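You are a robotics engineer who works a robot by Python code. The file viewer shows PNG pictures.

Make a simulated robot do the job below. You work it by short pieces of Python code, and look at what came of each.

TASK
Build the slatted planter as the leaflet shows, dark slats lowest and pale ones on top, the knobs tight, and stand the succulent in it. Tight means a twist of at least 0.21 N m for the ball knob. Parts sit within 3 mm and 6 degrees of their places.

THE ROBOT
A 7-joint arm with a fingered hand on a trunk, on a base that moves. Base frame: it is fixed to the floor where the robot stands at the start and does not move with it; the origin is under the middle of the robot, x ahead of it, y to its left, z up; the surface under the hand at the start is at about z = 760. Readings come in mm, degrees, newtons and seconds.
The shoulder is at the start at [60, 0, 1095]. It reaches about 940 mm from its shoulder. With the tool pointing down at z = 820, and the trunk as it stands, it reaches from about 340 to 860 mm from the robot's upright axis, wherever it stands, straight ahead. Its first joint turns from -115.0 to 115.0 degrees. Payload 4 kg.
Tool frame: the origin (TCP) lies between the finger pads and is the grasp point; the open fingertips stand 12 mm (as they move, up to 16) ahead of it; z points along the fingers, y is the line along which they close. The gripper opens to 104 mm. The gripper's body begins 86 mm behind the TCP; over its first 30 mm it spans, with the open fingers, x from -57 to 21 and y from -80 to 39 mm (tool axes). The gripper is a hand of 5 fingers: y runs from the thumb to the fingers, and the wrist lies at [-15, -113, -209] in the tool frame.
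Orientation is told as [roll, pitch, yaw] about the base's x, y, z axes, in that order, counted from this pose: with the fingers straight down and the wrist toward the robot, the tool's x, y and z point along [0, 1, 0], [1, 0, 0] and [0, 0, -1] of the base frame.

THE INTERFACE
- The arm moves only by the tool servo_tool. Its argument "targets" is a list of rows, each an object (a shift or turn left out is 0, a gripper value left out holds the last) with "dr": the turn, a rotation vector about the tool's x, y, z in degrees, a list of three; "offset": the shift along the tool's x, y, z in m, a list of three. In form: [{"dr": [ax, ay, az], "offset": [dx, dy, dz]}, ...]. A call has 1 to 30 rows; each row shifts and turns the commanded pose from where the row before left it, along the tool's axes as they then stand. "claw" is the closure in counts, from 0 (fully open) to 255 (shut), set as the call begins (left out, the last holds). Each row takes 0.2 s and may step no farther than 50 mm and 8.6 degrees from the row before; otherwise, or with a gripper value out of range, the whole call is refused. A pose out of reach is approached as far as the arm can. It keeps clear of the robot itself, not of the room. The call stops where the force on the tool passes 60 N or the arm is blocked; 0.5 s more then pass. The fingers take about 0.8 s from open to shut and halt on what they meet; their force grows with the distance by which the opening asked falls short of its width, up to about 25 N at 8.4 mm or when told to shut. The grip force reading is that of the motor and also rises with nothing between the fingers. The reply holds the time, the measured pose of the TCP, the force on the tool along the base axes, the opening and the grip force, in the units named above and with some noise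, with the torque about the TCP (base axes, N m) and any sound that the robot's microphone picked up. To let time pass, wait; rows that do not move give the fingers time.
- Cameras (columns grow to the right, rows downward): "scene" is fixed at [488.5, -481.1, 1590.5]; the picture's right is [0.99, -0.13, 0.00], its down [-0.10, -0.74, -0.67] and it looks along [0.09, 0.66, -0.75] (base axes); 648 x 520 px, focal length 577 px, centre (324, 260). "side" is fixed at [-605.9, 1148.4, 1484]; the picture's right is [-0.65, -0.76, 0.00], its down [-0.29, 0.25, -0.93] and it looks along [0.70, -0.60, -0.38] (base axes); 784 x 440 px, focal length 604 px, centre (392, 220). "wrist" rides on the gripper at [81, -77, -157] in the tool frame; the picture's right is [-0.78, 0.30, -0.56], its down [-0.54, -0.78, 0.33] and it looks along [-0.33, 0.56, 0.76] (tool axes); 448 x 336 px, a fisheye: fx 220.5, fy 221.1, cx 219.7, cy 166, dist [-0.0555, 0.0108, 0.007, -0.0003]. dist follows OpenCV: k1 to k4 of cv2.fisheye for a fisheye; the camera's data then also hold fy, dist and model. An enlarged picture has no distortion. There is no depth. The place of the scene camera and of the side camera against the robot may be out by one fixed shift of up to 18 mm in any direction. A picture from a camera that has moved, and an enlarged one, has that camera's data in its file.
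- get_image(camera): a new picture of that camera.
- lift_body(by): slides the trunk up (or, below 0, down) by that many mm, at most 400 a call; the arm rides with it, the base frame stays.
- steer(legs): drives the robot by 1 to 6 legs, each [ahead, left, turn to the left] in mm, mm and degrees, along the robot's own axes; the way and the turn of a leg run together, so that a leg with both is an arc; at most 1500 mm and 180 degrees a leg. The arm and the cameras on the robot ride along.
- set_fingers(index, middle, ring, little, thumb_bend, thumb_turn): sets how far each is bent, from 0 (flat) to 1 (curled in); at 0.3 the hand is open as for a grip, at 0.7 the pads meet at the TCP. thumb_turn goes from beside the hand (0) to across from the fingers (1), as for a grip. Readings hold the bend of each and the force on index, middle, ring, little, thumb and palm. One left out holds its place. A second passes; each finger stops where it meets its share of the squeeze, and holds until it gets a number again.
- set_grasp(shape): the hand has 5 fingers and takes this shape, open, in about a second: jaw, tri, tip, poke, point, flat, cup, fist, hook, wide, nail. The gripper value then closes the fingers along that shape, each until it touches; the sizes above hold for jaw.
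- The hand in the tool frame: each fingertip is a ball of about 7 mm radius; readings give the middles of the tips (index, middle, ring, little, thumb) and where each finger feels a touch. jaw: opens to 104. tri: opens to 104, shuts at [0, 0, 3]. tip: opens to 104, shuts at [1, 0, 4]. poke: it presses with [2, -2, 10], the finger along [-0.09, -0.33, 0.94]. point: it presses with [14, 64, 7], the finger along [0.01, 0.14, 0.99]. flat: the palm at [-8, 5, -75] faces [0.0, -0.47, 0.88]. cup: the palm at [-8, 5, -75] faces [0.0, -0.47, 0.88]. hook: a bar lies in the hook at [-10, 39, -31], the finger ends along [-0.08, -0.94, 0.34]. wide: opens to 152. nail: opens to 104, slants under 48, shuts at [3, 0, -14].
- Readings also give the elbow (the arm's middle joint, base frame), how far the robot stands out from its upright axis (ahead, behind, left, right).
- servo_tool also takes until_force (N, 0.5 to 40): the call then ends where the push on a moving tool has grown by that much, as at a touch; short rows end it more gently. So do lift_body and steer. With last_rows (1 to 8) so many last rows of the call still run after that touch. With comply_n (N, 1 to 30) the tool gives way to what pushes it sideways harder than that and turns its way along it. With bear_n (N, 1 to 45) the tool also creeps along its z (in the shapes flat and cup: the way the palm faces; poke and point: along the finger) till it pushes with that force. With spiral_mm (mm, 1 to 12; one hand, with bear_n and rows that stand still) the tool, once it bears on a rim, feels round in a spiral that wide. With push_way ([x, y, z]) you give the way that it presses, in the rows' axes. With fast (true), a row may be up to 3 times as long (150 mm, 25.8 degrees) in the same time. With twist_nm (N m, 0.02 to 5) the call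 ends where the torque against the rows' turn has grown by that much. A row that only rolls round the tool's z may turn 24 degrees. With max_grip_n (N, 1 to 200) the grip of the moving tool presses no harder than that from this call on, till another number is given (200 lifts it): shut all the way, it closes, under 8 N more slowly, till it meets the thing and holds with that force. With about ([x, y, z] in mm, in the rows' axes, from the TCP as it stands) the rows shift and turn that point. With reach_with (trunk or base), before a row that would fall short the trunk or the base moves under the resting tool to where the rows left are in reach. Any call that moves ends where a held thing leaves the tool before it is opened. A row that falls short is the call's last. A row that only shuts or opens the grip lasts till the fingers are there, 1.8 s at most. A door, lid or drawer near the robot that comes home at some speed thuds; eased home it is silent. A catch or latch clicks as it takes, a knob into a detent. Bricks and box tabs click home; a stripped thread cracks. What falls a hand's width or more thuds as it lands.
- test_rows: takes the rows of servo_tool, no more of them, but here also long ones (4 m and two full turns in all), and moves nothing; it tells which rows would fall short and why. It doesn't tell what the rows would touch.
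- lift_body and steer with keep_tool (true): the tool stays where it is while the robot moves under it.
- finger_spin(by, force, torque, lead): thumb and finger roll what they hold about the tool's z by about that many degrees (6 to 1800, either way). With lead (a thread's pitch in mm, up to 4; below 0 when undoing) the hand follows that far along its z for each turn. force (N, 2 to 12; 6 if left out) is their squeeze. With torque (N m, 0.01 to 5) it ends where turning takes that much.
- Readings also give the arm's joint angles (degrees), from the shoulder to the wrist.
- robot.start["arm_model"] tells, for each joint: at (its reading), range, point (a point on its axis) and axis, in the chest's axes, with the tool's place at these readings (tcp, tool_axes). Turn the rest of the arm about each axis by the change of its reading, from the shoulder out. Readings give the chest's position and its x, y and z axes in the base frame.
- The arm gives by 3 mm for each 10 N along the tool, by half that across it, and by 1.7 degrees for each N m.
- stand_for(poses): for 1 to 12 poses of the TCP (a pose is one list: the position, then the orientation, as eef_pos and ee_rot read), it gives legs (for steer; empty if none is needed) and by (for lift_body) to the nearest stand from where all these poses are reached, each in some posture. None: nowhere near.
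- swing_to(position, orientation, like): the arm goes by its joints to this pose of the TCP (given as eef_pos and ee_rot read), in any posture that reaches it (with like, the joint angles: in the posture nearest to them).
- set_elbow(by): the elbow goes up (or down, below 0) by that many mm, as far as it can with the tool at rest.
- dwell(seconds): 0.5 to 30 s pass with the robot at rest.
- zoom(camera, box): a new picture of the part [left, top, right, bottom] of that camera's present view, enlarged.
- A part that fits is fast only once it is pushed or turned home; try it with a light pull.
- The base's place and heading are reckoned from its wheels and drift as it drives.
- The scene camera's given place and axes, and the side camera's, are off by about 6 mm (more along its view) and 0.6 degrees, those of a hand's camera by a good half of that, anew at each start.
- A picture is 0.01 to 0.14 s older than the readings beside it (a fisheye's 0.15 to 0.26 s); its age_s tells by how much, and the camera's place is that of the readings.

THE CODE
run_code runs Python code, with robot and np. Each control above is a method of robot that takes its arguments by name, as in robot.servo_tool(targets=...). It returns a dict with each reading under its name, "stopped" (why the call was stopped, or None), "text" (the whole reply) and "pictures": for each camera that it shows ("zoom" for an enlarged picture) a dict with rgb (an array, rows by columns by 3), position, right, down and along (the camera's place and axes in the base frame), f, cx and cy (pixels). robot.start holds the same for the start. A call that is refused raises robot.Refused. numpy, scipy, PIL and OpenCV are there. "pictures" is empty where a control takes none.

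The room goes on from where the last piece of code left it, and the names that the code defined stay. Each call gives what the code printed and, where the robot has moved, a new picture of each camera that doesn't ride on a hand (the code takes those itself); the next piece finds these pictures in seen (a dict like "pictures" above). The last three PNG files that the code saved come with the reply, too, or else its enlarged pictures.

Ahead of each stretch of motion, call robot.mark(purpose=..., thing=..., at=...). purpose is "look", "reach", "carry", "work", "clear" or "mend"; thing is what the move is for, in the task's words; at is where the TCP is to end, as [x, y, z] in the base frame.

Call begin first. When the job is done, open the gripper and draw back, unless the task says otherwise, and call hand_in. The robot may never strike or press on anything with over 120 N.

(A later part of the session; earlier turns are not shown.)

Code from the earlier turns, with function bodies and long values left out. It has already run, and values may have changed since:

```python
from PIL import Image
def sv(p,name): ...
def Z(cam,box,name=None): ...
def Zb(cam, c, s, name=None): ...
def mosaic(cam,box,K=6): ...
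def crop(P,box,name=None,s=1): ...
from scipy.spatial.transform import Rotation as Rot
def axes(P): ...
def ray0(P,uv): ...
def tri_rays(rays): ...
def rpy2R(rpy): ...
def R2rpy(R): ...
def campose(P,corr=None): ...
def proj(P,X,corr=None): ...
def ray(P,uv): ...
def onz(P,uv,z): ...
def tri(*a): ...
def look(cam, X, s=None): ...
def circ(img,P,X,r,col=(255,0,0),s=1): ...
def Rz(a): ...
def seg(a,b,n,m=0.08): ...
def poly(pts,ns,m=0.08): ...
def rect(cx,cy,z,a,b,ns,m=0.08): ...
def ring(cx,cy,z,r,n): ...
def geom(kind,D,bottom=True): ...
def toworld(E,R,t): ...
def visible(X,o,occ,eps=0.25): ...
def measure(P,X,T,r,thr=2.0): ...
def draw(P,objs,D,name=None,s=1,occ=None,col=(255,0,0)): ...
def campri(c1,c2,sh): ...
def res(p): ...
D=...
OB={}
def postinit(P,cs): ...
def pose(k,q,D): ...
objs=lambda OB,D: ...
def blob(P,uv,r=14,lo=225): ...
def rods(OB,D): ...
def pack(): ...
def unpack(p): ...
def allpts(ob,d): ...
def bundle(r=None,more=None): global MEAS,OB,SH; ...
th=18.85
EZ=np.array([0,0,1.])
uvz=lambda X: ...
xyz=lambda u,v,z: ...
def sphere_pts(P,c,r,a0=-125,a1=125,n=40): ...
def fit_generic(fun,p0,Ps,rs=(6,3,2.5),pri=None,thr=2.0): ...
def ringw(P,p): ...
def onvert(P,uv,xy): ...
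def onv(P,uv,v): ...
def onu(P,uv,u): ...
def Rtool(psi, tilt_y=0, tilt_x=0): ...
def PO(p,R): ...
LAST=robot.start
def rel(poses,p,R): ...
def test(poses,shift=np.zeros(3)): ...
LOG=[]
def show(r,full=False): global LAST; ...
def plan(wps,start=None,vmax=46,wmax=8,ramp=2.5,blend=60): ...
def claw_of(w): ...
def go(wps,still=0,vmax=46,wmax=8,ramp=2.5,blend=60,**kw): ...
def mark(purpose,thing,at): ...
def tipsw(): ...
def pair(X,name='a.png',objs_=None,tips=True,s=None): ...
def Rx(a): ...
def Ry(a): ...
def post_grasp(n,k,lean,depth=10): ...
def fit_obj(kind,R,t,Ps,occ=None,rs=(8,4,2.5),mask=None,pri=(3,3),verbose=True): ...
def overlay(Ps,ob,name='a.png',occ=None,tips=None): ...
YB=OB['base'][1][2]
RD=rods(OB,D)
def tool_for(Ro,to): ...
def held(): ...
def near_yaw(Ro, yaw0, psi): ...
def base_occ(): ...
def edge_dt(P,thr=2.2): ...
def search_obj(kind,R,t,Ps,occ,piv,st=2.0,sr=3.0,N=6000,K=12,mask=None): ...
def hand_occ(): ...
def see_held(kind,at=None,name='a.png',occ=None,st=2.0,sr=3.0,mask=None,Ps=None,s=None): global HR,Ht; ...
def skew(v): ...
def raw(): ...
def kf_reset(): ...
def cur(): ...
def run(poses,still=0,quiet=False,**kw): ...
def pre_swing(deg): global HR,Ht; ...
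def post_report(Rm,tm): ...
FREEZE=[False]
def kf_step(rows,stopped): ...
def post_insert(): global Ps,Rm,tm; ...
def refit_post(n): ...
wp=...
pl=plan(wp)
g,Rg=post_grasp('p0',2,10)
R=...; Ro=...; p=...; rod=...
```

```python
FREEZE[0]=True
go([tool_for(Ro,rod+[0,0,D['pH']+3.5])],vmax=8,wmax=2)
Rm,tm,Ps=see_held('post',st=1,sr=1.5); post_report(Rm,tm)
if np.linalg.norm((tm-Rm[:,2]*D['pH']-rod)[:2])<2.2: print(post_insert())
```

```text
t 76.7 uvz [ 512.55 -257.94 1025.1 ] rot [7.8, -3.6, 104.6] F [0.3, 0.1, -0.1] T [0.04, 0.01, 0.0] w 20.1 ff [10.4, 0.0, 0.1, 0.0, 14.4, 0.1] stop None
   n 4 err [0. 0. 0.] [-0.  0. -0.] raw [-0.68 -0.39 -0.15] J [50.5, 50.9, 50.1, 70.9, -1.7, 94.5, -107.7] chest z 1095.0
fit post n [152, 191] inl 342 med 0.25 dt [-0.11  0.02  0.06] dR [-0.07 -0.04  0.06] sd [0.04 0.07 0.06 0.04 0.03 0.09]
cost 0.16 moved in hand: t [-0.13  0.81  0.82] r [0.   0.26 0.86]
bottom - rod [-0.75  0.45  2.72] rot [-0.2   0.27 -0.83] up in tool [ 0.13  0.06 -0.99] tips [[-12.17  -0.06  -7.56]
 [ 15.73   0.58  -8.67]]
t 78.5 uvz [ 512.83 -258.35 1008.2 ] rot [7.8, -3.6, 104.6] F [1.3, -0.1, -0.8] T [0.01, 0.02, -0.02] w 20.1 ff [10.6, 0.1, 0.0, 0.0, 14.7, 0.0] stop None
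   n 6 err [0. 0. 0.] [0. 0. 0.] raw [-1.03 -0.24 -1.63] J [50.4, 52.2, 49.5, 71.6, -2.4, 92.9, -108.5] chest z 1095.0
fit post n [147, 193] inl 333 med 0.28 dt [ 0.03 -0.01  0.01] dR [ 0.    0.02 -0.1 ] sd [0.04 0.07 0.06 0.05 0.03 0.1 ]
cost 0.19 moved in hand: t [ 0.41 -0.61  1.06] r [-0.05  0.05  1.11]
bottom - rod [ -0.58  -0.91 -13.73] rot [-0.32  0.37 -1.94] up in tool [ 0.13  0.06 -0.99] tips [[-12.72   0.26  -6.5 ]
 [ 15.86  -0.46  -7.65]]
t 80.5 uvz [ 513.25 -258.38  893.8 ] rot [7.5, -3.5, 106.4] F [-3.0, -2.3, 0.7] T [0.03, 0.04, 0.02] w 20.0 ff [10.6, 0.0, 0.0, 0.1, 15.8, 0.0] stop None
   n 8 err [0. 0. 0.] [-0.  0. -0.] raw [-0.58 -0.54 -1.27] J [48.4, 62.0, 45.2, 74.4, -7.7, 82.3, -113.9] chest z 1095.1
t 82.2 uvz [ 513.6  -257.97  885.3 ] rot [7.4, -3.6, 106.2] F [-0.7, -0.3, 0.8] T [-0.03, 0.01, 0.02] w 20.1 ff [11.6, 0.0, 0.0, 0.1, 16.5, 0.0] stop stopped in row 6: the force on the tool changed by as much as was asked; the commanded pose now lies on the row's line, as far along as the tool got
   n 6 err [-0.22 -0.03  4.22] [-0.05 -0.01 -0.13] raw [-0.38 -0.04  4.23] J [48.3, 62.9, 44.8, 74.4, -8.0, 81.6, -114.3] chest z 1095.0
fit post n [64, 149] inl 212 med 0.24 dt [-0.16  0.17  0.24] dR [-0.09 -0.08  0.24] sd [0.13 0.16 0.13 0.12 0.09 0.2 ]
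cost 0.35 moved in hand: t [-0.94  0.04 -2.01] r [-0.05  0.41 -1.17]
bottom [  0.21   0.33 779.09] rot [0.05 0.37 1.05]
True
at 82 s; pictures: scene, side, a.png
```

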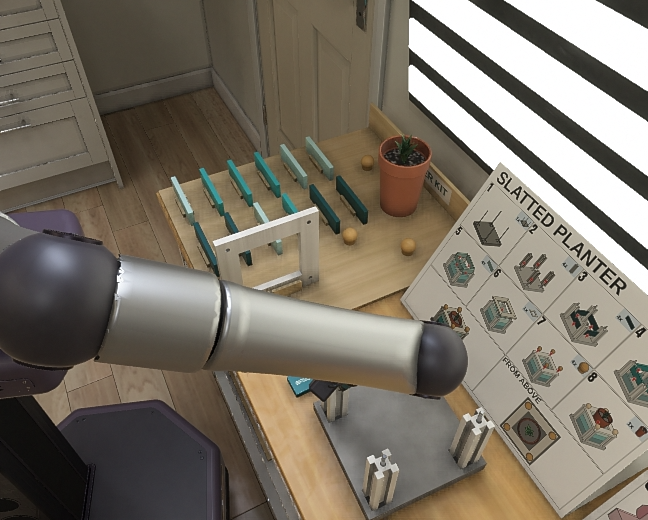

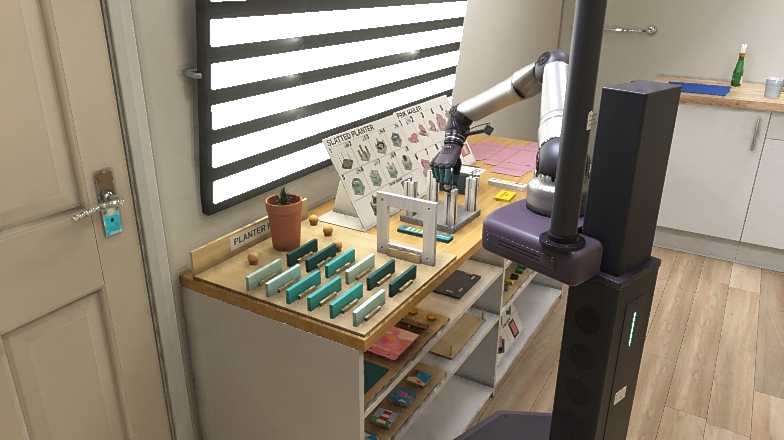

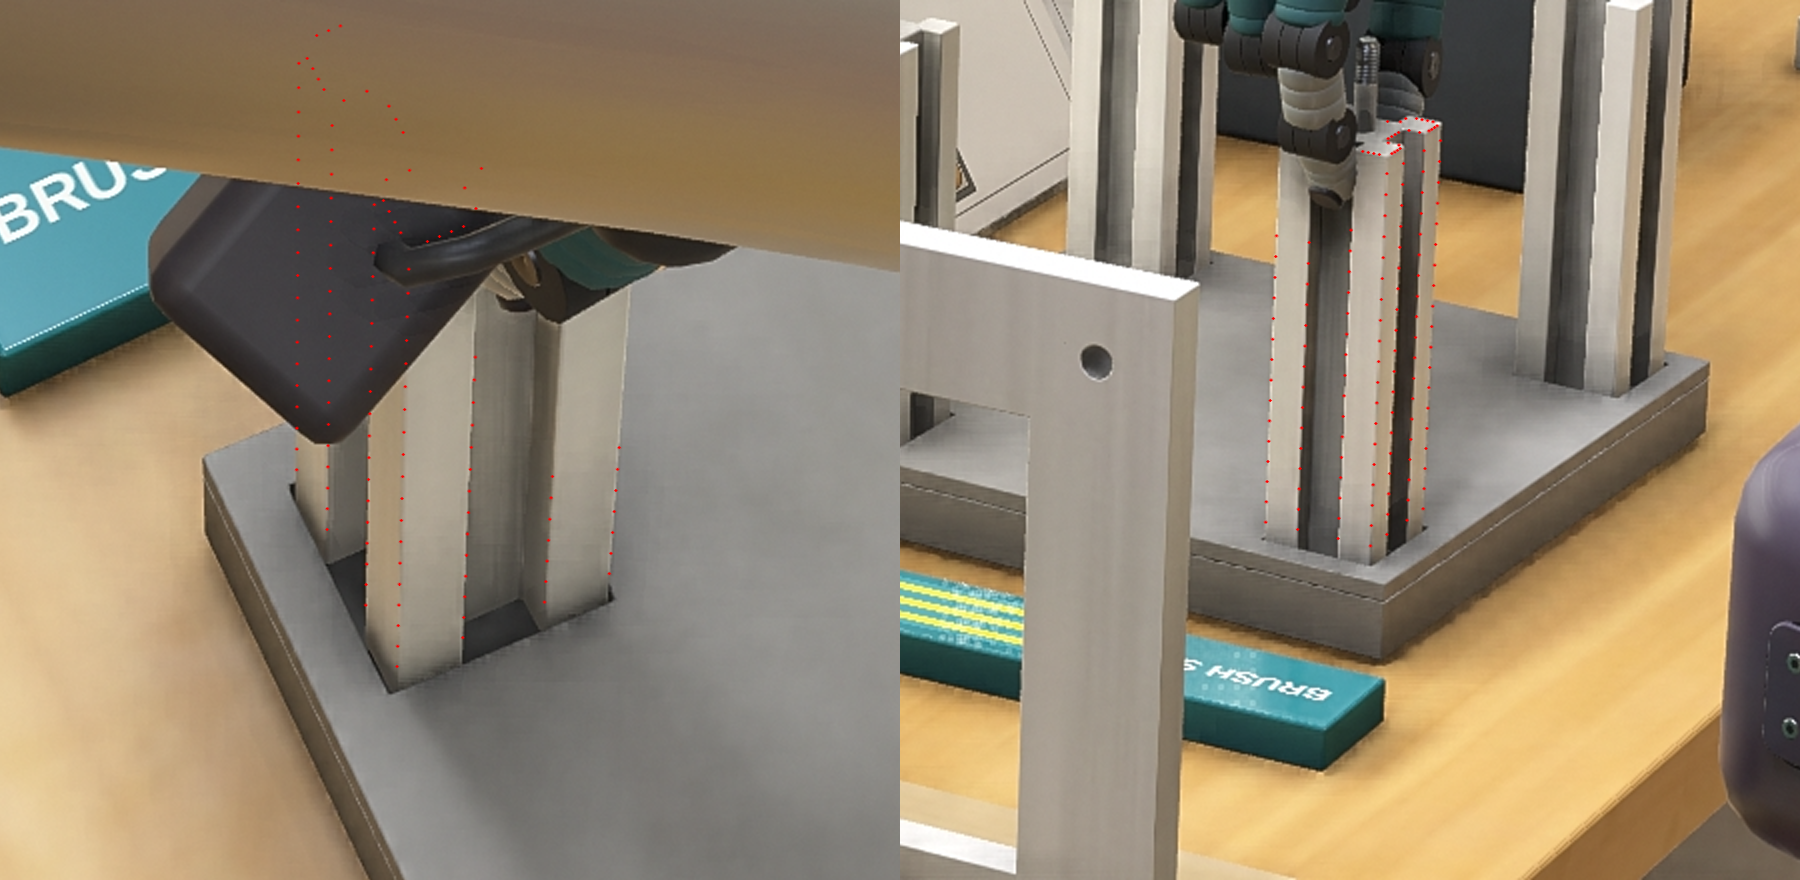

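```python
FREEZE[0]=False
def slat_grasp(n,off=12,depth=12,tilt=0):
    q=OB[n][1]; R=Rtool(q[2]-90-th)@Rx(tilt); c=np.r_[q[:2],D['zt']+D['sH']-depth]+off*Rz(q[2])[:,0]
    return c-R@np.array([0,0,3.2]),R
p,R=cur(); g,Rg=slat_grasp('t4')
mark('clear','post',p+[0,0,80])
run([],still=1,claw=claw_of(40))
mark('reach','dark slat',g)
go([(p+[0,0,80],R,40),(xyz(600,-100,1005),Rtool(45)@Ry(5),100),(xyz(685,110,985),Rtool(5),70),(g+[0,0,95],Rg)])
show(robot.set_grasp(shape='tri')); print(LAST['fingertips'])
go([(g+[0,0,26],Rg)],claw=claw_of(28),vmax=20)
print(LAST['fingertips'])
Ps=pair(g+[0,0,35],objs_=objs({'t4':OB['t4']},D))
```

```text
t 83.6 uvz [ 513.53 -258.16  885.4 ] rot [7.3, -3.5, 106.3] F [-0.2, 0.2, 0.7] T [0.0, 0.0, -0.05] w 42.4 ff [0.0, 0.0, 0.1, 0.0, 0.0, 0.1] stop None
t 88.3 uvz [692.8 155.5 890. ] rot [0.0, 0.1, 19.0] F [-0.1, 0.1, 0.1] T [0.02, 0.03, -0.03] w 42.0 ff [0.1, 0.1, 0.0, 0.0, 0.0, 0.0] stop None
   n 17 err [-1.23 -0.09 -1.54] [-0.04  0.05  0.1 ] raw [-1.77 -0.22 -2.19] J [-49.2, 42.3, -15.5, 96.1, -18.0, 8.1, 38.8] chest z 1094.5
t 89.2 uvz [692.92 155.57 890.  ] rot [0.0, 0.1, 19.0] F [0.2, -0.2, -0.5] T [0.02, -0.01, -0.04] w 100.1 ff [0.0, 0.0, 0.0, 0.0, 0.0, 0.0] stop None
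[[9.4, 58.0, 3.5], [-9.4, 52.9, 5.4], [-24.7, -7.4, -54.3], [-36.2, -7.1, -61.7], [-0.5, -58.6, 2.8]]
t 91.0 uvz [692.82 154.65 824.7 ] rot [0.0, 0.1, 19.0] F [0.2, 0.2, -0.4] T [-0.01, 0.0, -0.01] w 27.0 ff [0.0, 0.1, 0.1, 0.1, 0.1, 0.1] stop None
   n 6 err [-0.65 -0.37  0.62] [-0.01  0.04  0.06] raw [-1.47 -1.02  1.51] J [-51.4, 51.5, -18.7, 95.2, -16.2, 0.4, 41.0] chest z 1094.5
[[9.2, 20.7, 3.6], [-8.6, 20.1, 4.2], [-25.2, -7.0, -55.5], [-36.2, -7.1, -61.7], [1.1, -20.2, 3.0]]
at 91 s; pictures: scene, side, a.png
```

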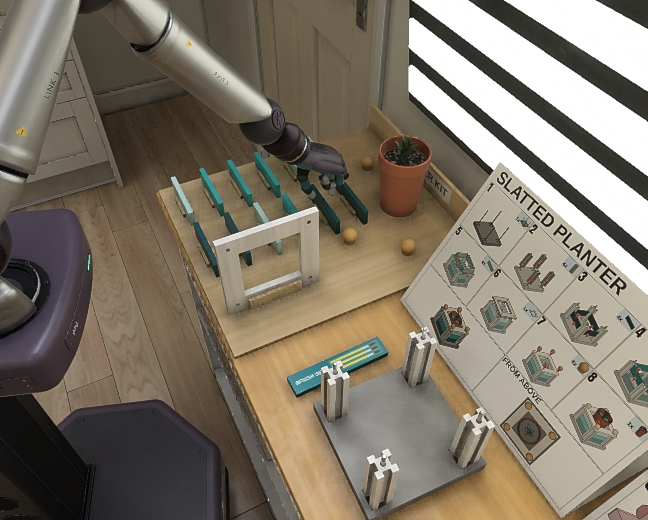

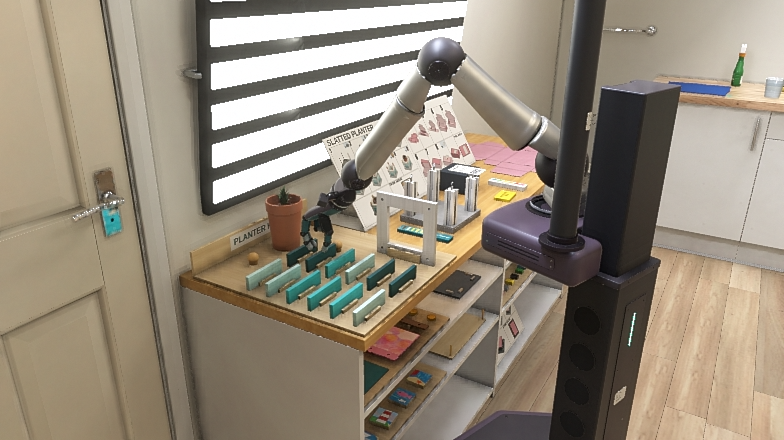

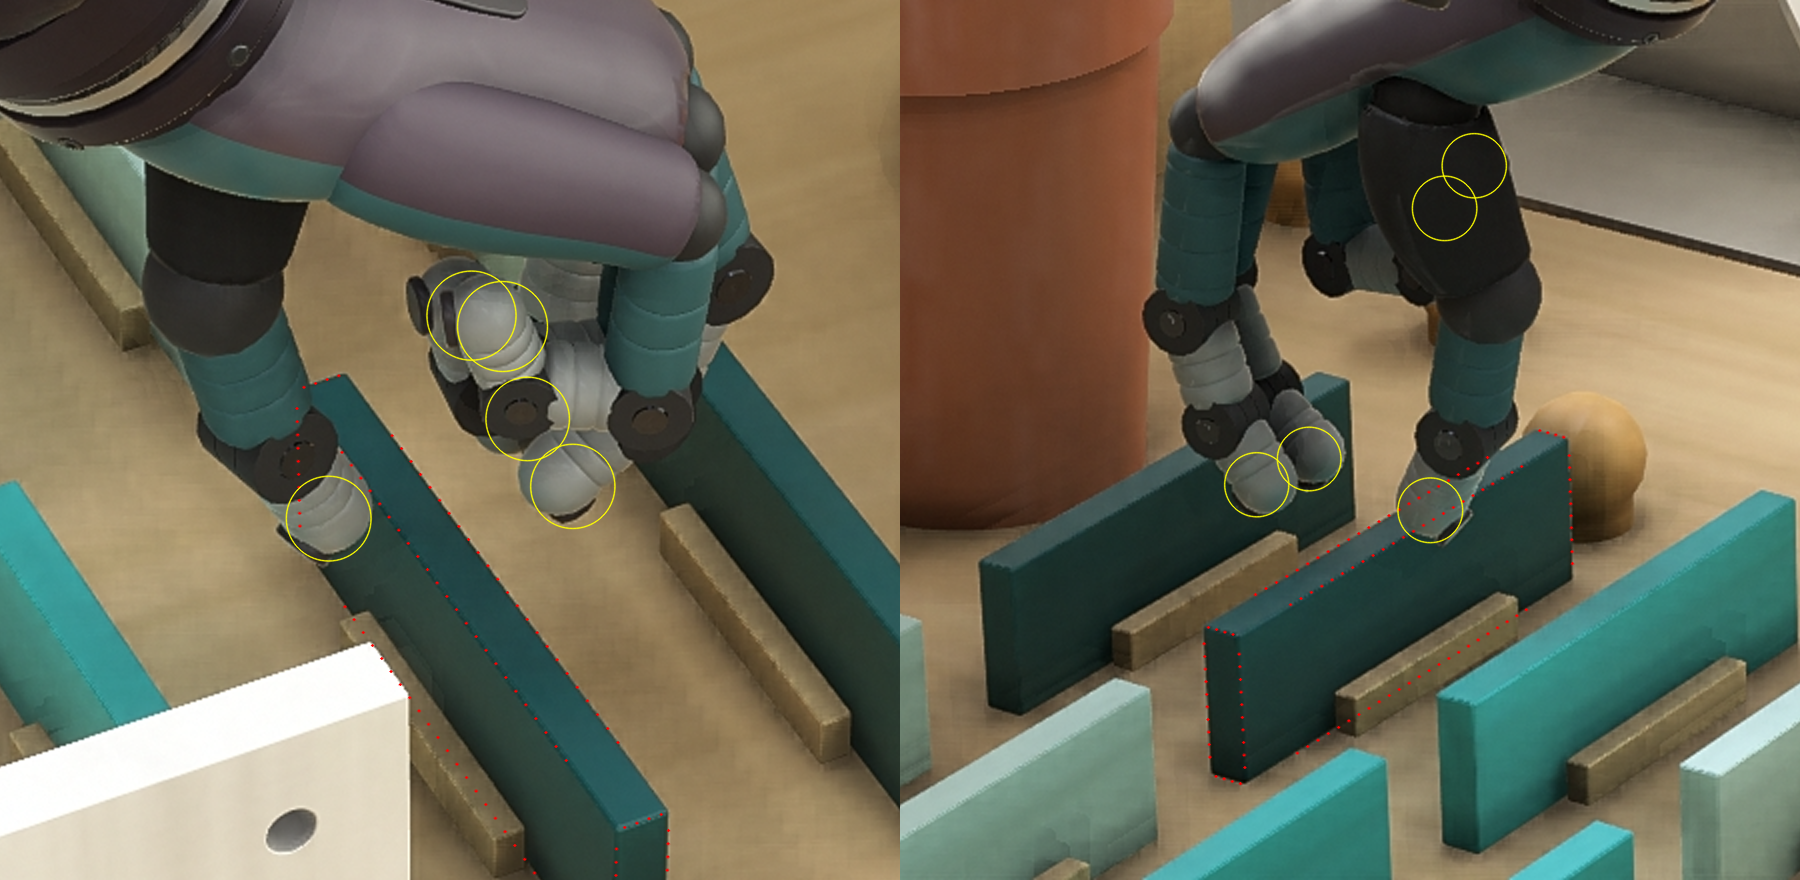

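```python
POST={}
def measure_posts(verbose=True):
    tops=RD.copy(); tops[:,2]=892.2
    oc=[(Rz(YB),t,geom('post',D)[1]) for t in tops]; fr=pose('frame',OB['frame'][1],D) if 'frame' in OB else None
    if fr: oc.append((*fr,geom('frame',D)[1]))
    out=[]
    for i in range(4):
        Ps=[look(c,tops[i]-[0,0,25]) for c in('scene','side')]
        R_,t_=fit_obj('post',Rz(YB),tops[i],Ps,[o for j,o in enumerate(oc) if j!=i]+base_occ(),rs=(4,2.5,2),verbose=False); POST[i]=(R_,t_)
        if verbose: print('ABCD'[i],Rz(-YB)@(t_-tops[i]),Rot.from_matrix(Rz(-YB)@R_).as_rotvec(degrees=True))
measure_posts()
go([(g+[1.0,0,0],Rg)],vmax=16)
run([],still=1,claw=255,max_grip_n=16); print(LAST['fingertips'],LAST.get('touch'))
Rs,ts=pose('slat',OB['t4'][1],D); p,R=cur(); HR,Ht=R.T@Rs,R.T@(ts-p)
Rm,tm,Ps=see_held('slat',at=[0,0,-10],st=1,sr=1.5,s=130)
print(HR,Ht)
```

```text
A [0.45 0.33 0.08] [ 0.01 -0.01  0.64]
B [0.14 0.49 0.06] [-0.    0.02 -0.22]
C [-0.02 -0.57  0.07] [-0.    0.03  0.58]
D [0.34 0.32 0.09] [ 0.03  0.   -0.72]
t 92.3 uvz [695.33 155.17 797.4 ] rot [0.0, 0.1, 19.0] F [-0.9, -0.7, -0.4] T [0.0, 0.02, -0.03] w 26.5 ff [0.0, 0.0, 0.0, 0.0, 0.1, 0.0] stop None
   n 5 err [-0.13  0.08  0.06] [-0.01  0.02  0.04] raw [-0.27  0.28  0.21] J [-52.1, 55.6, -19.6, 93.9, -15.0, -2.1, 41.7] chest z 1094.5
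t 93.9 uvz [695.33 155.17 797.3 ] rot [0.0, 0.0, 19.0] F [0.8, -0.5, -0.2] T [0.04, -0.01, -0.01] w 4.5 ff [8.6, 6.4, 0.0, 0.0, 14.2, 0.0] stop None
[[8.3, 8.7, 4.4], [-9.7, 9.2, 4.1], [-24.6, -6.9, -61.2], [-35.7, -7.4, -66.5], [0.4, -9.9, 2.8]] [[9.1, 4.7, 4.6], [-9.6, 5.1, 4.0], None, None, [-0.4, -5.3, 3.2]]
fit slat n [56, 72] inl 127 med 0.26 dt [-0.04  0.02  0.21] dR [ 0.26 -0.25  0.06] sd [0.11 0.11 0.1  0.15 0.23 0.11]
cost 0.31 moved in hand: t [ 0.07 -1.92 -1.01] r [-2.59 -0.47 -0.03]
[[ 1.    0.    0.01]
 [ 0.   -1.   -0.05]
 [ 0.01  0.05 -1.  ]] [-11.72  -2.79  -9.76]
at 94 s; pictures: scene, side, a.png
```

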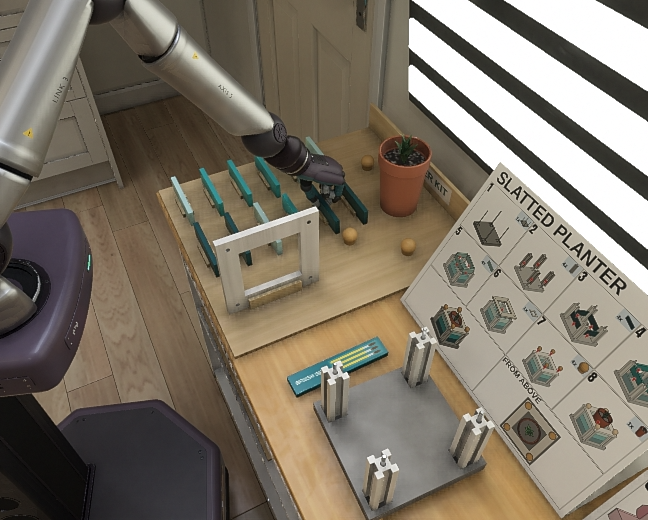

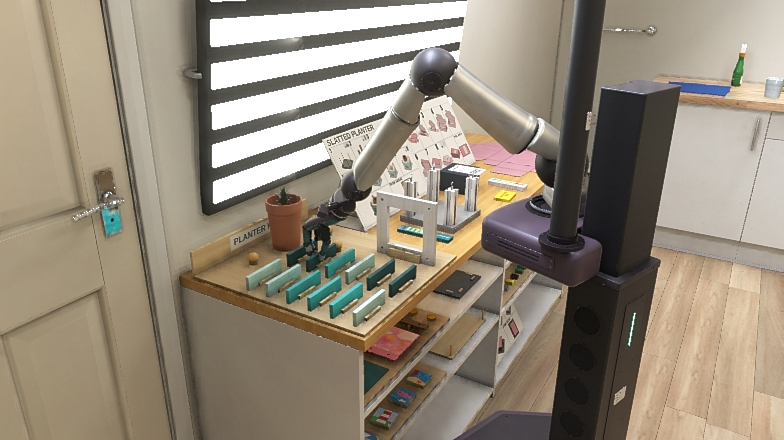

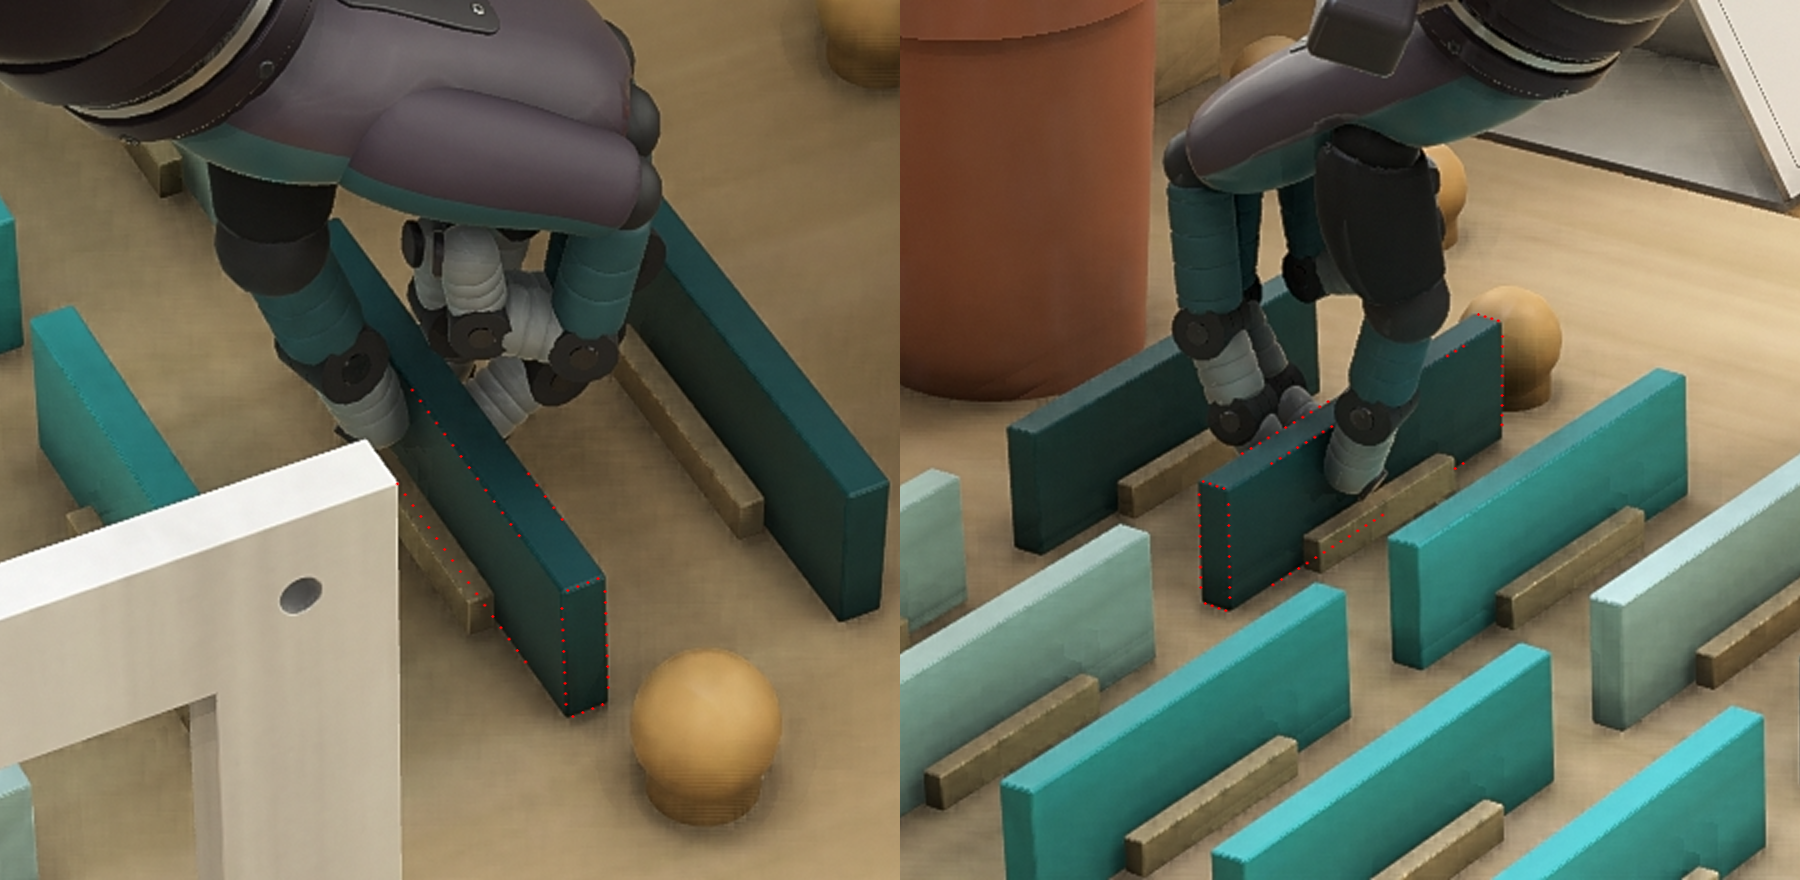

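```python
SIDES={'far':(1,2,-2),'near':(0,3,-2),'left':(0,1,-92),'right':(3,2,-92)}
ZP=892.25
def slot(side,psi=None):
    i,j,ps=SIDES[side]; ps=ps if psi is None else psi; gs=[]
    for a,b in((i,j),(j,i)):
        R_,t_=POST[a]; d=POST[b][1]-t_; k=np.argmax(np.abs(d@R_[:,:2])); gs.append(t_+R_[:,k]*np.sign(d@R_[:,k])*11.85)
    c=(gs[0]+gs[1])/2; x=gs[1]-gs[0]; x[2]=0; x/=np.linalg.norm(x)
    if x@Rtool(ps)[:,0]<0: x=-x
    return np.array([x,np.cross(EZ,x),EZ]).T,np.r_[c[:2],ZP]
def planter_occ():
    oc=[(R_,t_,geom('post',D)[1]) for R_,t_ in POST.values()]+base_occ()
    if 'frame' in OB: oc.append((*pose('frame',OB['frame'][1],D),geom('frame',D)[1]))
    return oc
def slat_report(Rm,tm):
    e=[(tm+Rm@[s*60,0,-D['sH']]-cs)@Ro-[s*60,0,0] for s in(-1,1)]
    print('ends(-x,+x) along/across/up',e[0],e[1],'roll,pitch,yaw',Rot.from_matrix(Ro.T@Rm).as_rotvec(degrees=True)); return np.array(e)
def see_slat(**kw):
    global Rm,tm,Ps,EE
    Ro_,to=held(); X=to+Ro_@[0,0,-18.]
    Ps=[look('scene',X+Ro_[:,0]*s) for s in(-35,35)]+[look('side',X)]
    p,R=cur(); oc=hand_occ()+planter_occ()
    R1,t1,c=search_obj('slat',Ro_,to,Ps,oc,p,kw.get('st',1.5),kw.get('sr',2))
    Rm,tm=fit_obj('slat',R1,t1,Ps,oc,rs=(4,2.5,2))
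    print('cost',round(float(c),2),'moved in hand: t',R.T@(tm-to),'r',R.T@Rot.from_matrix(Rm@Ro_.T).as_rotvec(degrees=True))
    globals().update(HR=R.T@Rm,Ht=R.T@(tm-p))
    ims=[draw(P,[('slat',Rm,tm)],D,occ=oc) for P in Ps]
    im=np.zeros((520,648*2+560,3),np.uint8); im[:,:648]=ims[0]; im[:,648:1296]=ims[1]; im[40:480,1296:]=ims[2][:,112:672]; Image.fromarray(im).save('a.png')
    EE=slat_report(Rm,tm)
def hand_occ():
    p,R=cur()
    B=np.array([[-56,-50,-130,22,38,-70],[-52,-14,-70,18,42,-30],[-10,-42,-70,10,-22,-30],[-9,-32,-30,9,-5,10],[-17,5,-30,17,36,10],[-55,-150,-250,28,-30,-120]],float)
    return [(R,p,B)]
Ro,cs=slot('far'); h,Rh=tool_for(Ro,cs+[0,0,D['sH']+9]); p,R=cur()
mark('carry','dark slat',tool_for(Ro,np.r_[cs[:2],784+D['sH']])[0])
go([(p+[0,0,60],R,25),(xyz(700,70,985),R,80),(xyz(665,-200,990),Rh,80),(h+[0,0,48],Rh,22),(h,Rh)],still=1)
see_slat()
```

```text
t 98.4 uvz [ 648.3  -321.19  928.  ] rot [0.5, 2.3, 16.4] F [-0.1, 0.8, 0.2] T [0.0, 0.01, 0.0] w 5.1 ff [8.7, 6.4, 0.1, 0.0, 15.2, 0.1] stop None
   n 17 err [-1.31 -1.32  0.44] [ 0.03 -0.09 -0.05] raw [-2.42 -2.91  0.97] J [41.7, 47.7, 34.5, 83.9, -7.1, 25.9, -34.0] chest z 1095.2
fit slat n [52, 19, 77] inl 138 med 0.23 dt [0.12 0.08 0.04] dR [0.12 0.35 0.08] sd [0.08 0.08 0.1  0.14 0.13 0.1 ]
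cost 0.2 moved in hand: t [-1.82  0.92 -0.86] r [ 2.02  0.36 -0.25]
ends(-x,+x) along/across/up [-2.49  1.69  9.87] [-2.49  2.1  10.65] roll,pitch,yaw [ 1.93 -0.37  0.2 ]
at 98 s; pictures: scene, side, a.png
```

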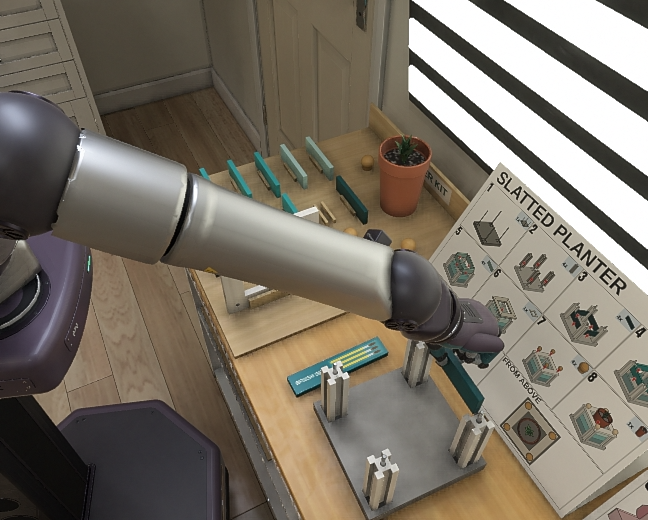

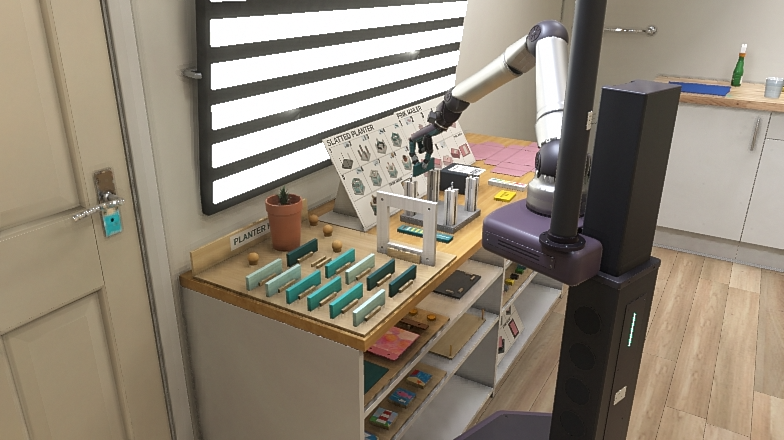

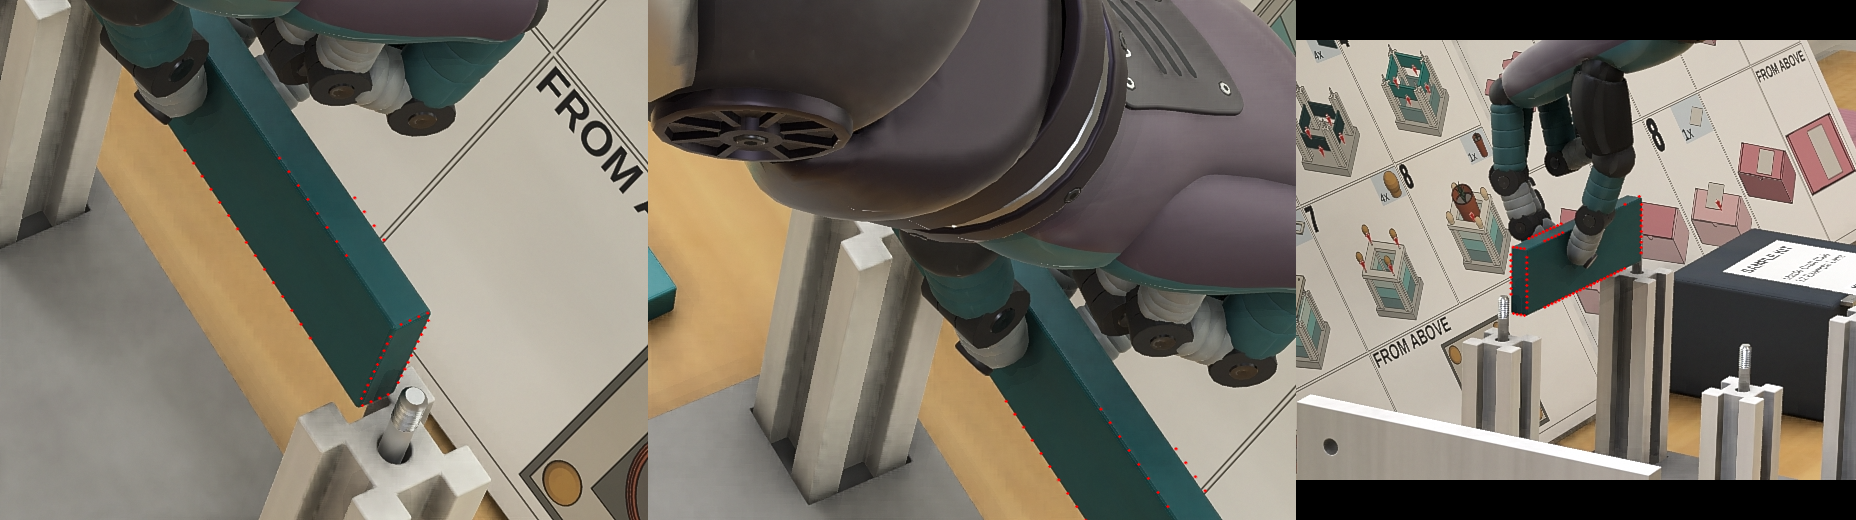

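```python
FREEZE[0]=True
go([tool_for(Ro,cs+[0,0,D['sH']+3.5])],vmax=8,wmax=2)
see_slat(st=1,sr=1)
```

```text
t 99.7 uvz [ 651.71 -316.75  919.5 ] rot [0.2, 0.5, 16.4] F [0.6, -0.1, -0.1] T [0.0, -0.02, 0.03] w 5.1 ff [8.8, 6.4, 0.0, 0.0, 15.3, 0.0] stop None
   n 4 err [0. 0. 0.] [ 0. -0. -0.] raw [ 0.38  0.86 -1.2 ] J [42.0, 48.5, 35.0, 85.5, -7.1, 22.2, -34.5] chest z 1095.2
fit slat n [46, 17, 56] inl 118 med 0.23 dt [-0.21 -0.05 -0.16] dR [ 0.44 -0.38 -0.1 ] sd [0.09 0.07 0.11 0.15 0.13 0.09]
cost 0.24 moved in hand: t [2.23 2.92 1.42] r [-0.65  0.22 -0.22]
ends(-x,+x) along/across/up [ 2.36 -3.55  1.83] [ 2.36 -3.08  2.28] roll,pitch,yaw [-0.65 -0.22  0.22]
at 100 s; pictures: scene, side, a.png
```

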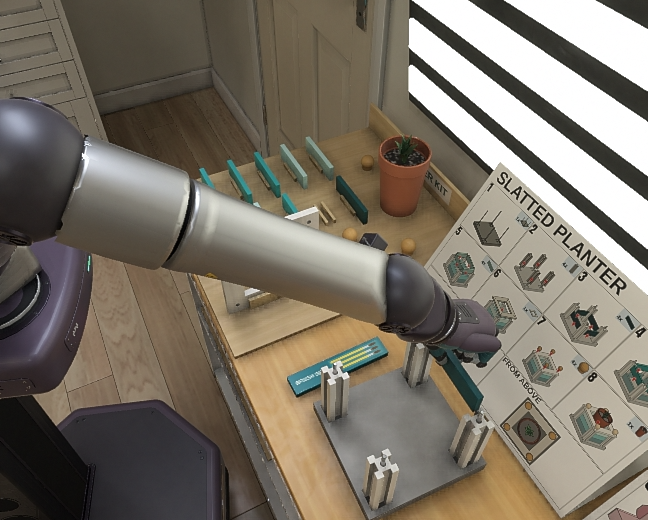

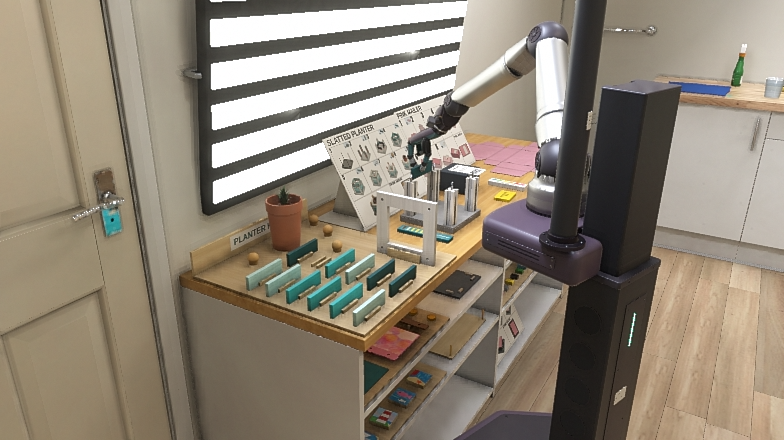

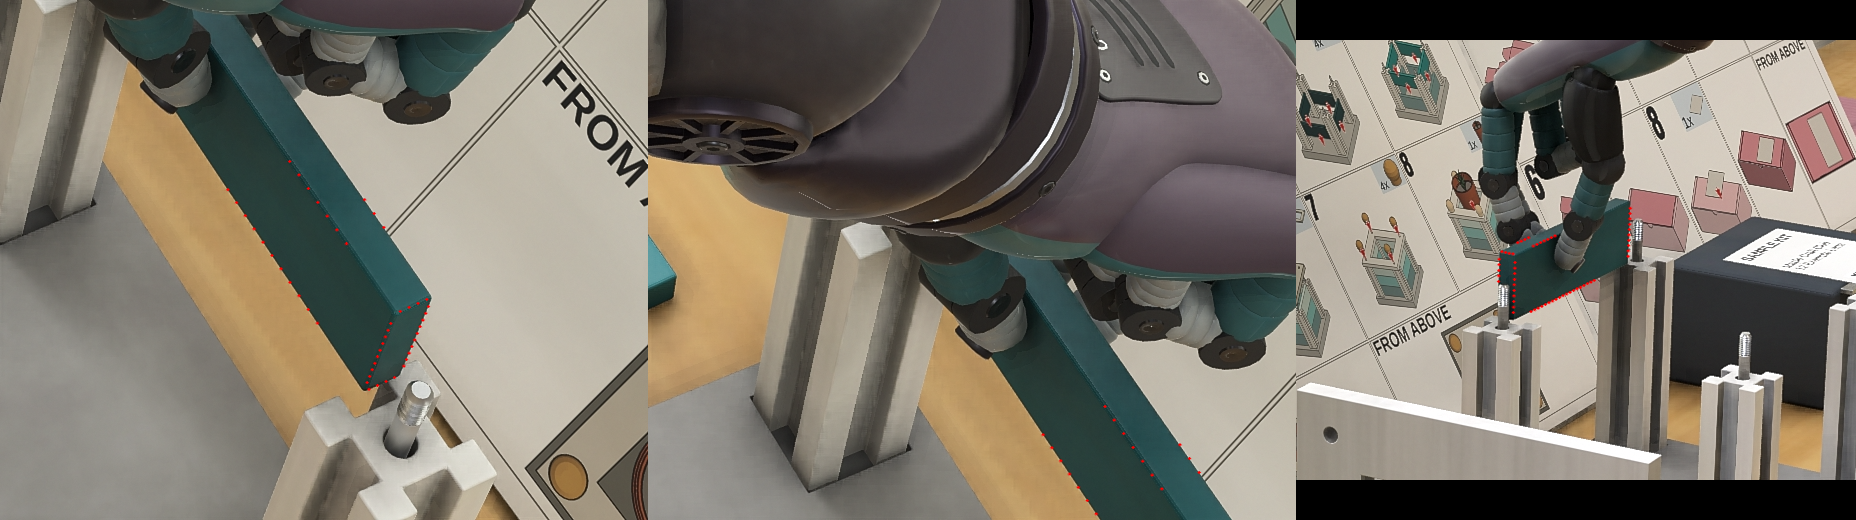

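```python
for l in LOG[-4:]: print(l['eef_pos'],l['ee_rot'],l['joint angles'],l['chest position'],l['chest axes'][2],l['elbow'],l['robot x, y, heading'])
go([tool_for(Ro,cs+[0,0,D['sH']+2.0])],vmax=3,wmax=1)
see_slat(st=1,sr=1)
l=LOG[-1];print(l['eef_pos'],l['ee_rot'],l['joint angles'],l['chest position'],l['chest axes'][2],l['elbow'],l['robot x, y, heading'])
```

```text
[607.9, 371.5, 797.4] [0.0, 0.1, 19.0] [-52.1, 55.6, -19.6, 93.9, -15.0, -2.1, 41.7] [72.7, 34.6, 1094.5] [0.0015, 0.002, 1.0] [313.7, 259.4, 1290.5] [71.0, 35.2, -0.0]
[607.9, 371.5, 797.3] [0.0, 0.0, 19.0] [-52.2, 55.6, -19.7, 93.9, -15.0, -2.2, 41.7] [72.8, 34.7, 1094.5] [0.0015, 0.002, 1.0] [310.4, 260.2, 1289.9] [71.0, 35.2, -0.0]
[717.3, -94.5, 928.0] [0.5, 2.3, 16.4] [41.7, 47.7, 34.5, 83.9, -7.1, 25.9, -34.0] [73.2, 32.6, 1095.2] [0.0017, -0.0002, 1.0] [324.1, -137.9, 1332.1] [71.0, 35.2, -0.0]
[719.1, -89.2, 919.5] [0.2, 0.5, 16.4] [42.0, 48.5, 35.0, 85.5, -7.1, 22.2, -34.5] [73.2, 32.6, 1095.2] [0.0017, -0.0002, 1.0] [325.7, -144.8, 1327.4] [71.0, 35.2, -0.0]
t 100.9 uvz [ 651.19 -319.53  920.4 ] rot [-0.2, 1.1, 15.9] F [0.0, -0.3, -0.8] T [0.0, 0.0, 0.01] w 5.1 ff [8.8, 6.3, 0.0, 0.1, 15.2, 0.0] stop None
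   n 4 err [0. 0. 0.] [ 0. -0.  0.] raw [ 3.    1.06 -0.22] J [41.4, 48.1, 34.1, 85.3, -7.2, 22.6, -33.8] chest z 1095.2
fit slat n [42, 12, 58] inl 112 med 0.17 dt [-0.54 -0.12  0.08] dR [ 0.18 -0.91  0.  ] sd [0.09 0.07 0.11 0.15 0.13 0.1 ]
cost 0.2 moved in hand: t [-0.22  0.56 -0.06] r [-0.17  0.07  0.27]
ends(-x,+x) along/across/up [-0.19 -0.38  1.98] [-0.19 -0.95  2.11] roll,pitch,yaw [-0.17 -0.06 -0.27]
[719.5, -92.0, 920.4] [-0.2, 1.1, 15.9] [41.4, 48.1, 34.1, 85.3, -7.2, 22.6, -33.8] [73.2, 32.6, 1095.2] [0.0017, -0.0002, 1.0] [326.2, -141.6, 1327.4] [71.0, 35.2, -0.0]
at 101 s; pictures: scene, side, a.png
```

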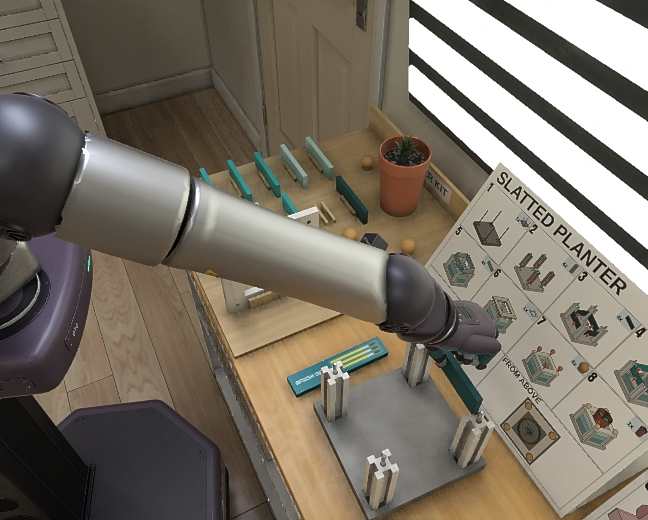

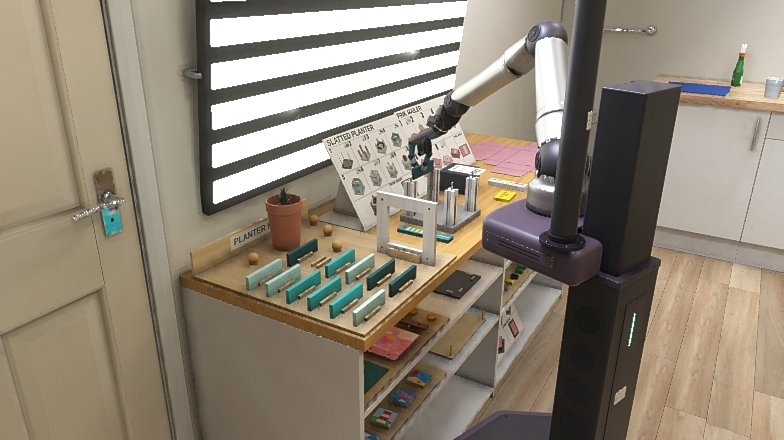

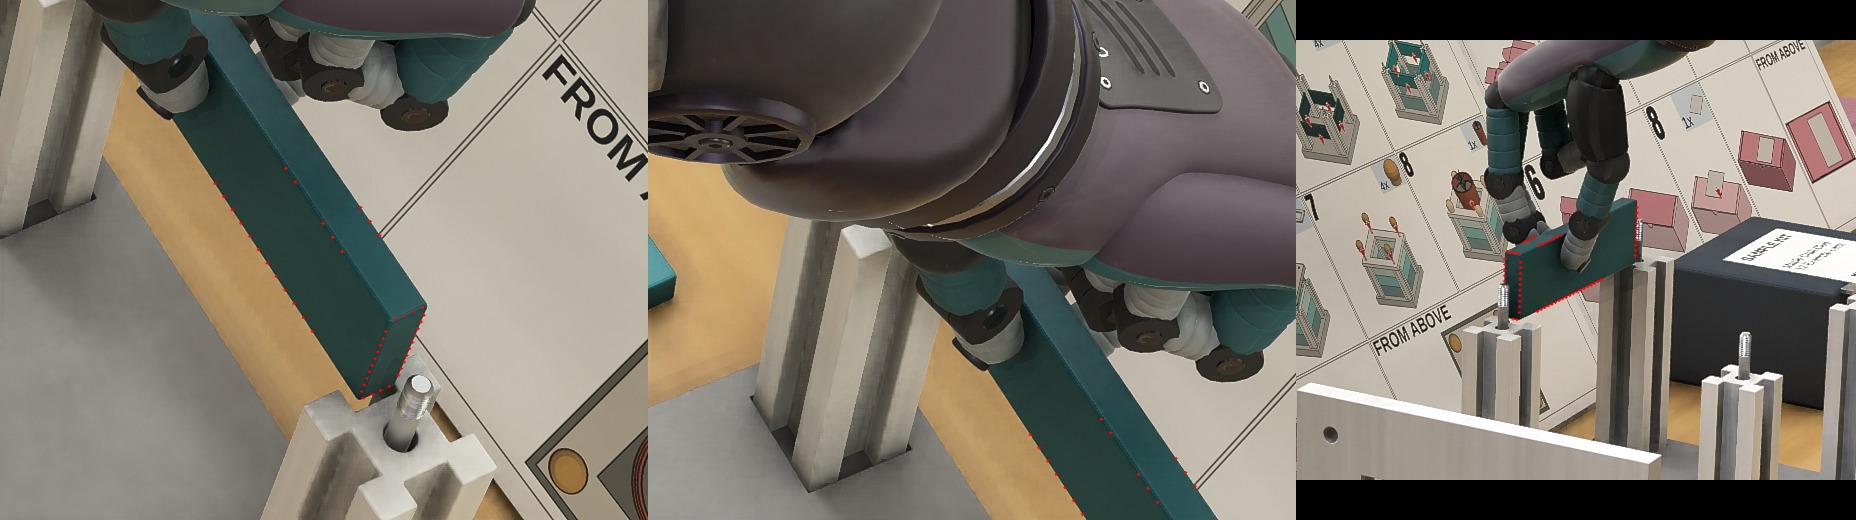

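```python
def slat_enter(depth=5):
    z=EE[:,2].min(); zs=[max(z-.5,1.3) if z>1.3 else z,0,-1.5,-3,-depth]
    r=run([tool_for(Ro,cs+[0,0,D['sH']+k]) for k in zs],until_force=2)
    see_slat(st=1,sr=1.5); return r
r=slat_enter()
```

```text
t 102.2 uvz [ 648.34 -320.14  914.1 ] rot [-0.1, 1.2, 16.5] F [-0.5, 0.5, -0.2] T [0.04, 0.03, -0.01] w 5.2 ff [8.8, 6.5, 0.1, 0.0, 15.2, 0.0] stop None
   n 5 err [0. 0. 0.] [-0.  0.  0.] raw [ 1.17 -0.46  0.53] J [41.9, 48.9, 34.4, 85.4, -7.4, 22.3, -34.7] chest z 1095.2
fit slat n [40, 17, 53] inl 109 med 0.2 dt [-0.05 -0.04 -0.01] dR [ 0.36 -0.16 -0.07] sd [0.09 0.08 0.12 0.17 0.13 0.11]
cost 0.31 moved in hand: t [-1.24 -0.91 -0.83] r [-0.04  0.01 -0.25]
ends(-x,+x) along/across/up [-1.23  0.61 -4.16] [-1.23  1.14 -4.13] roll,pitch,yaw [-0.04 -0.01  0.25]
at 102 s; pictures: scene, side, a.png
```

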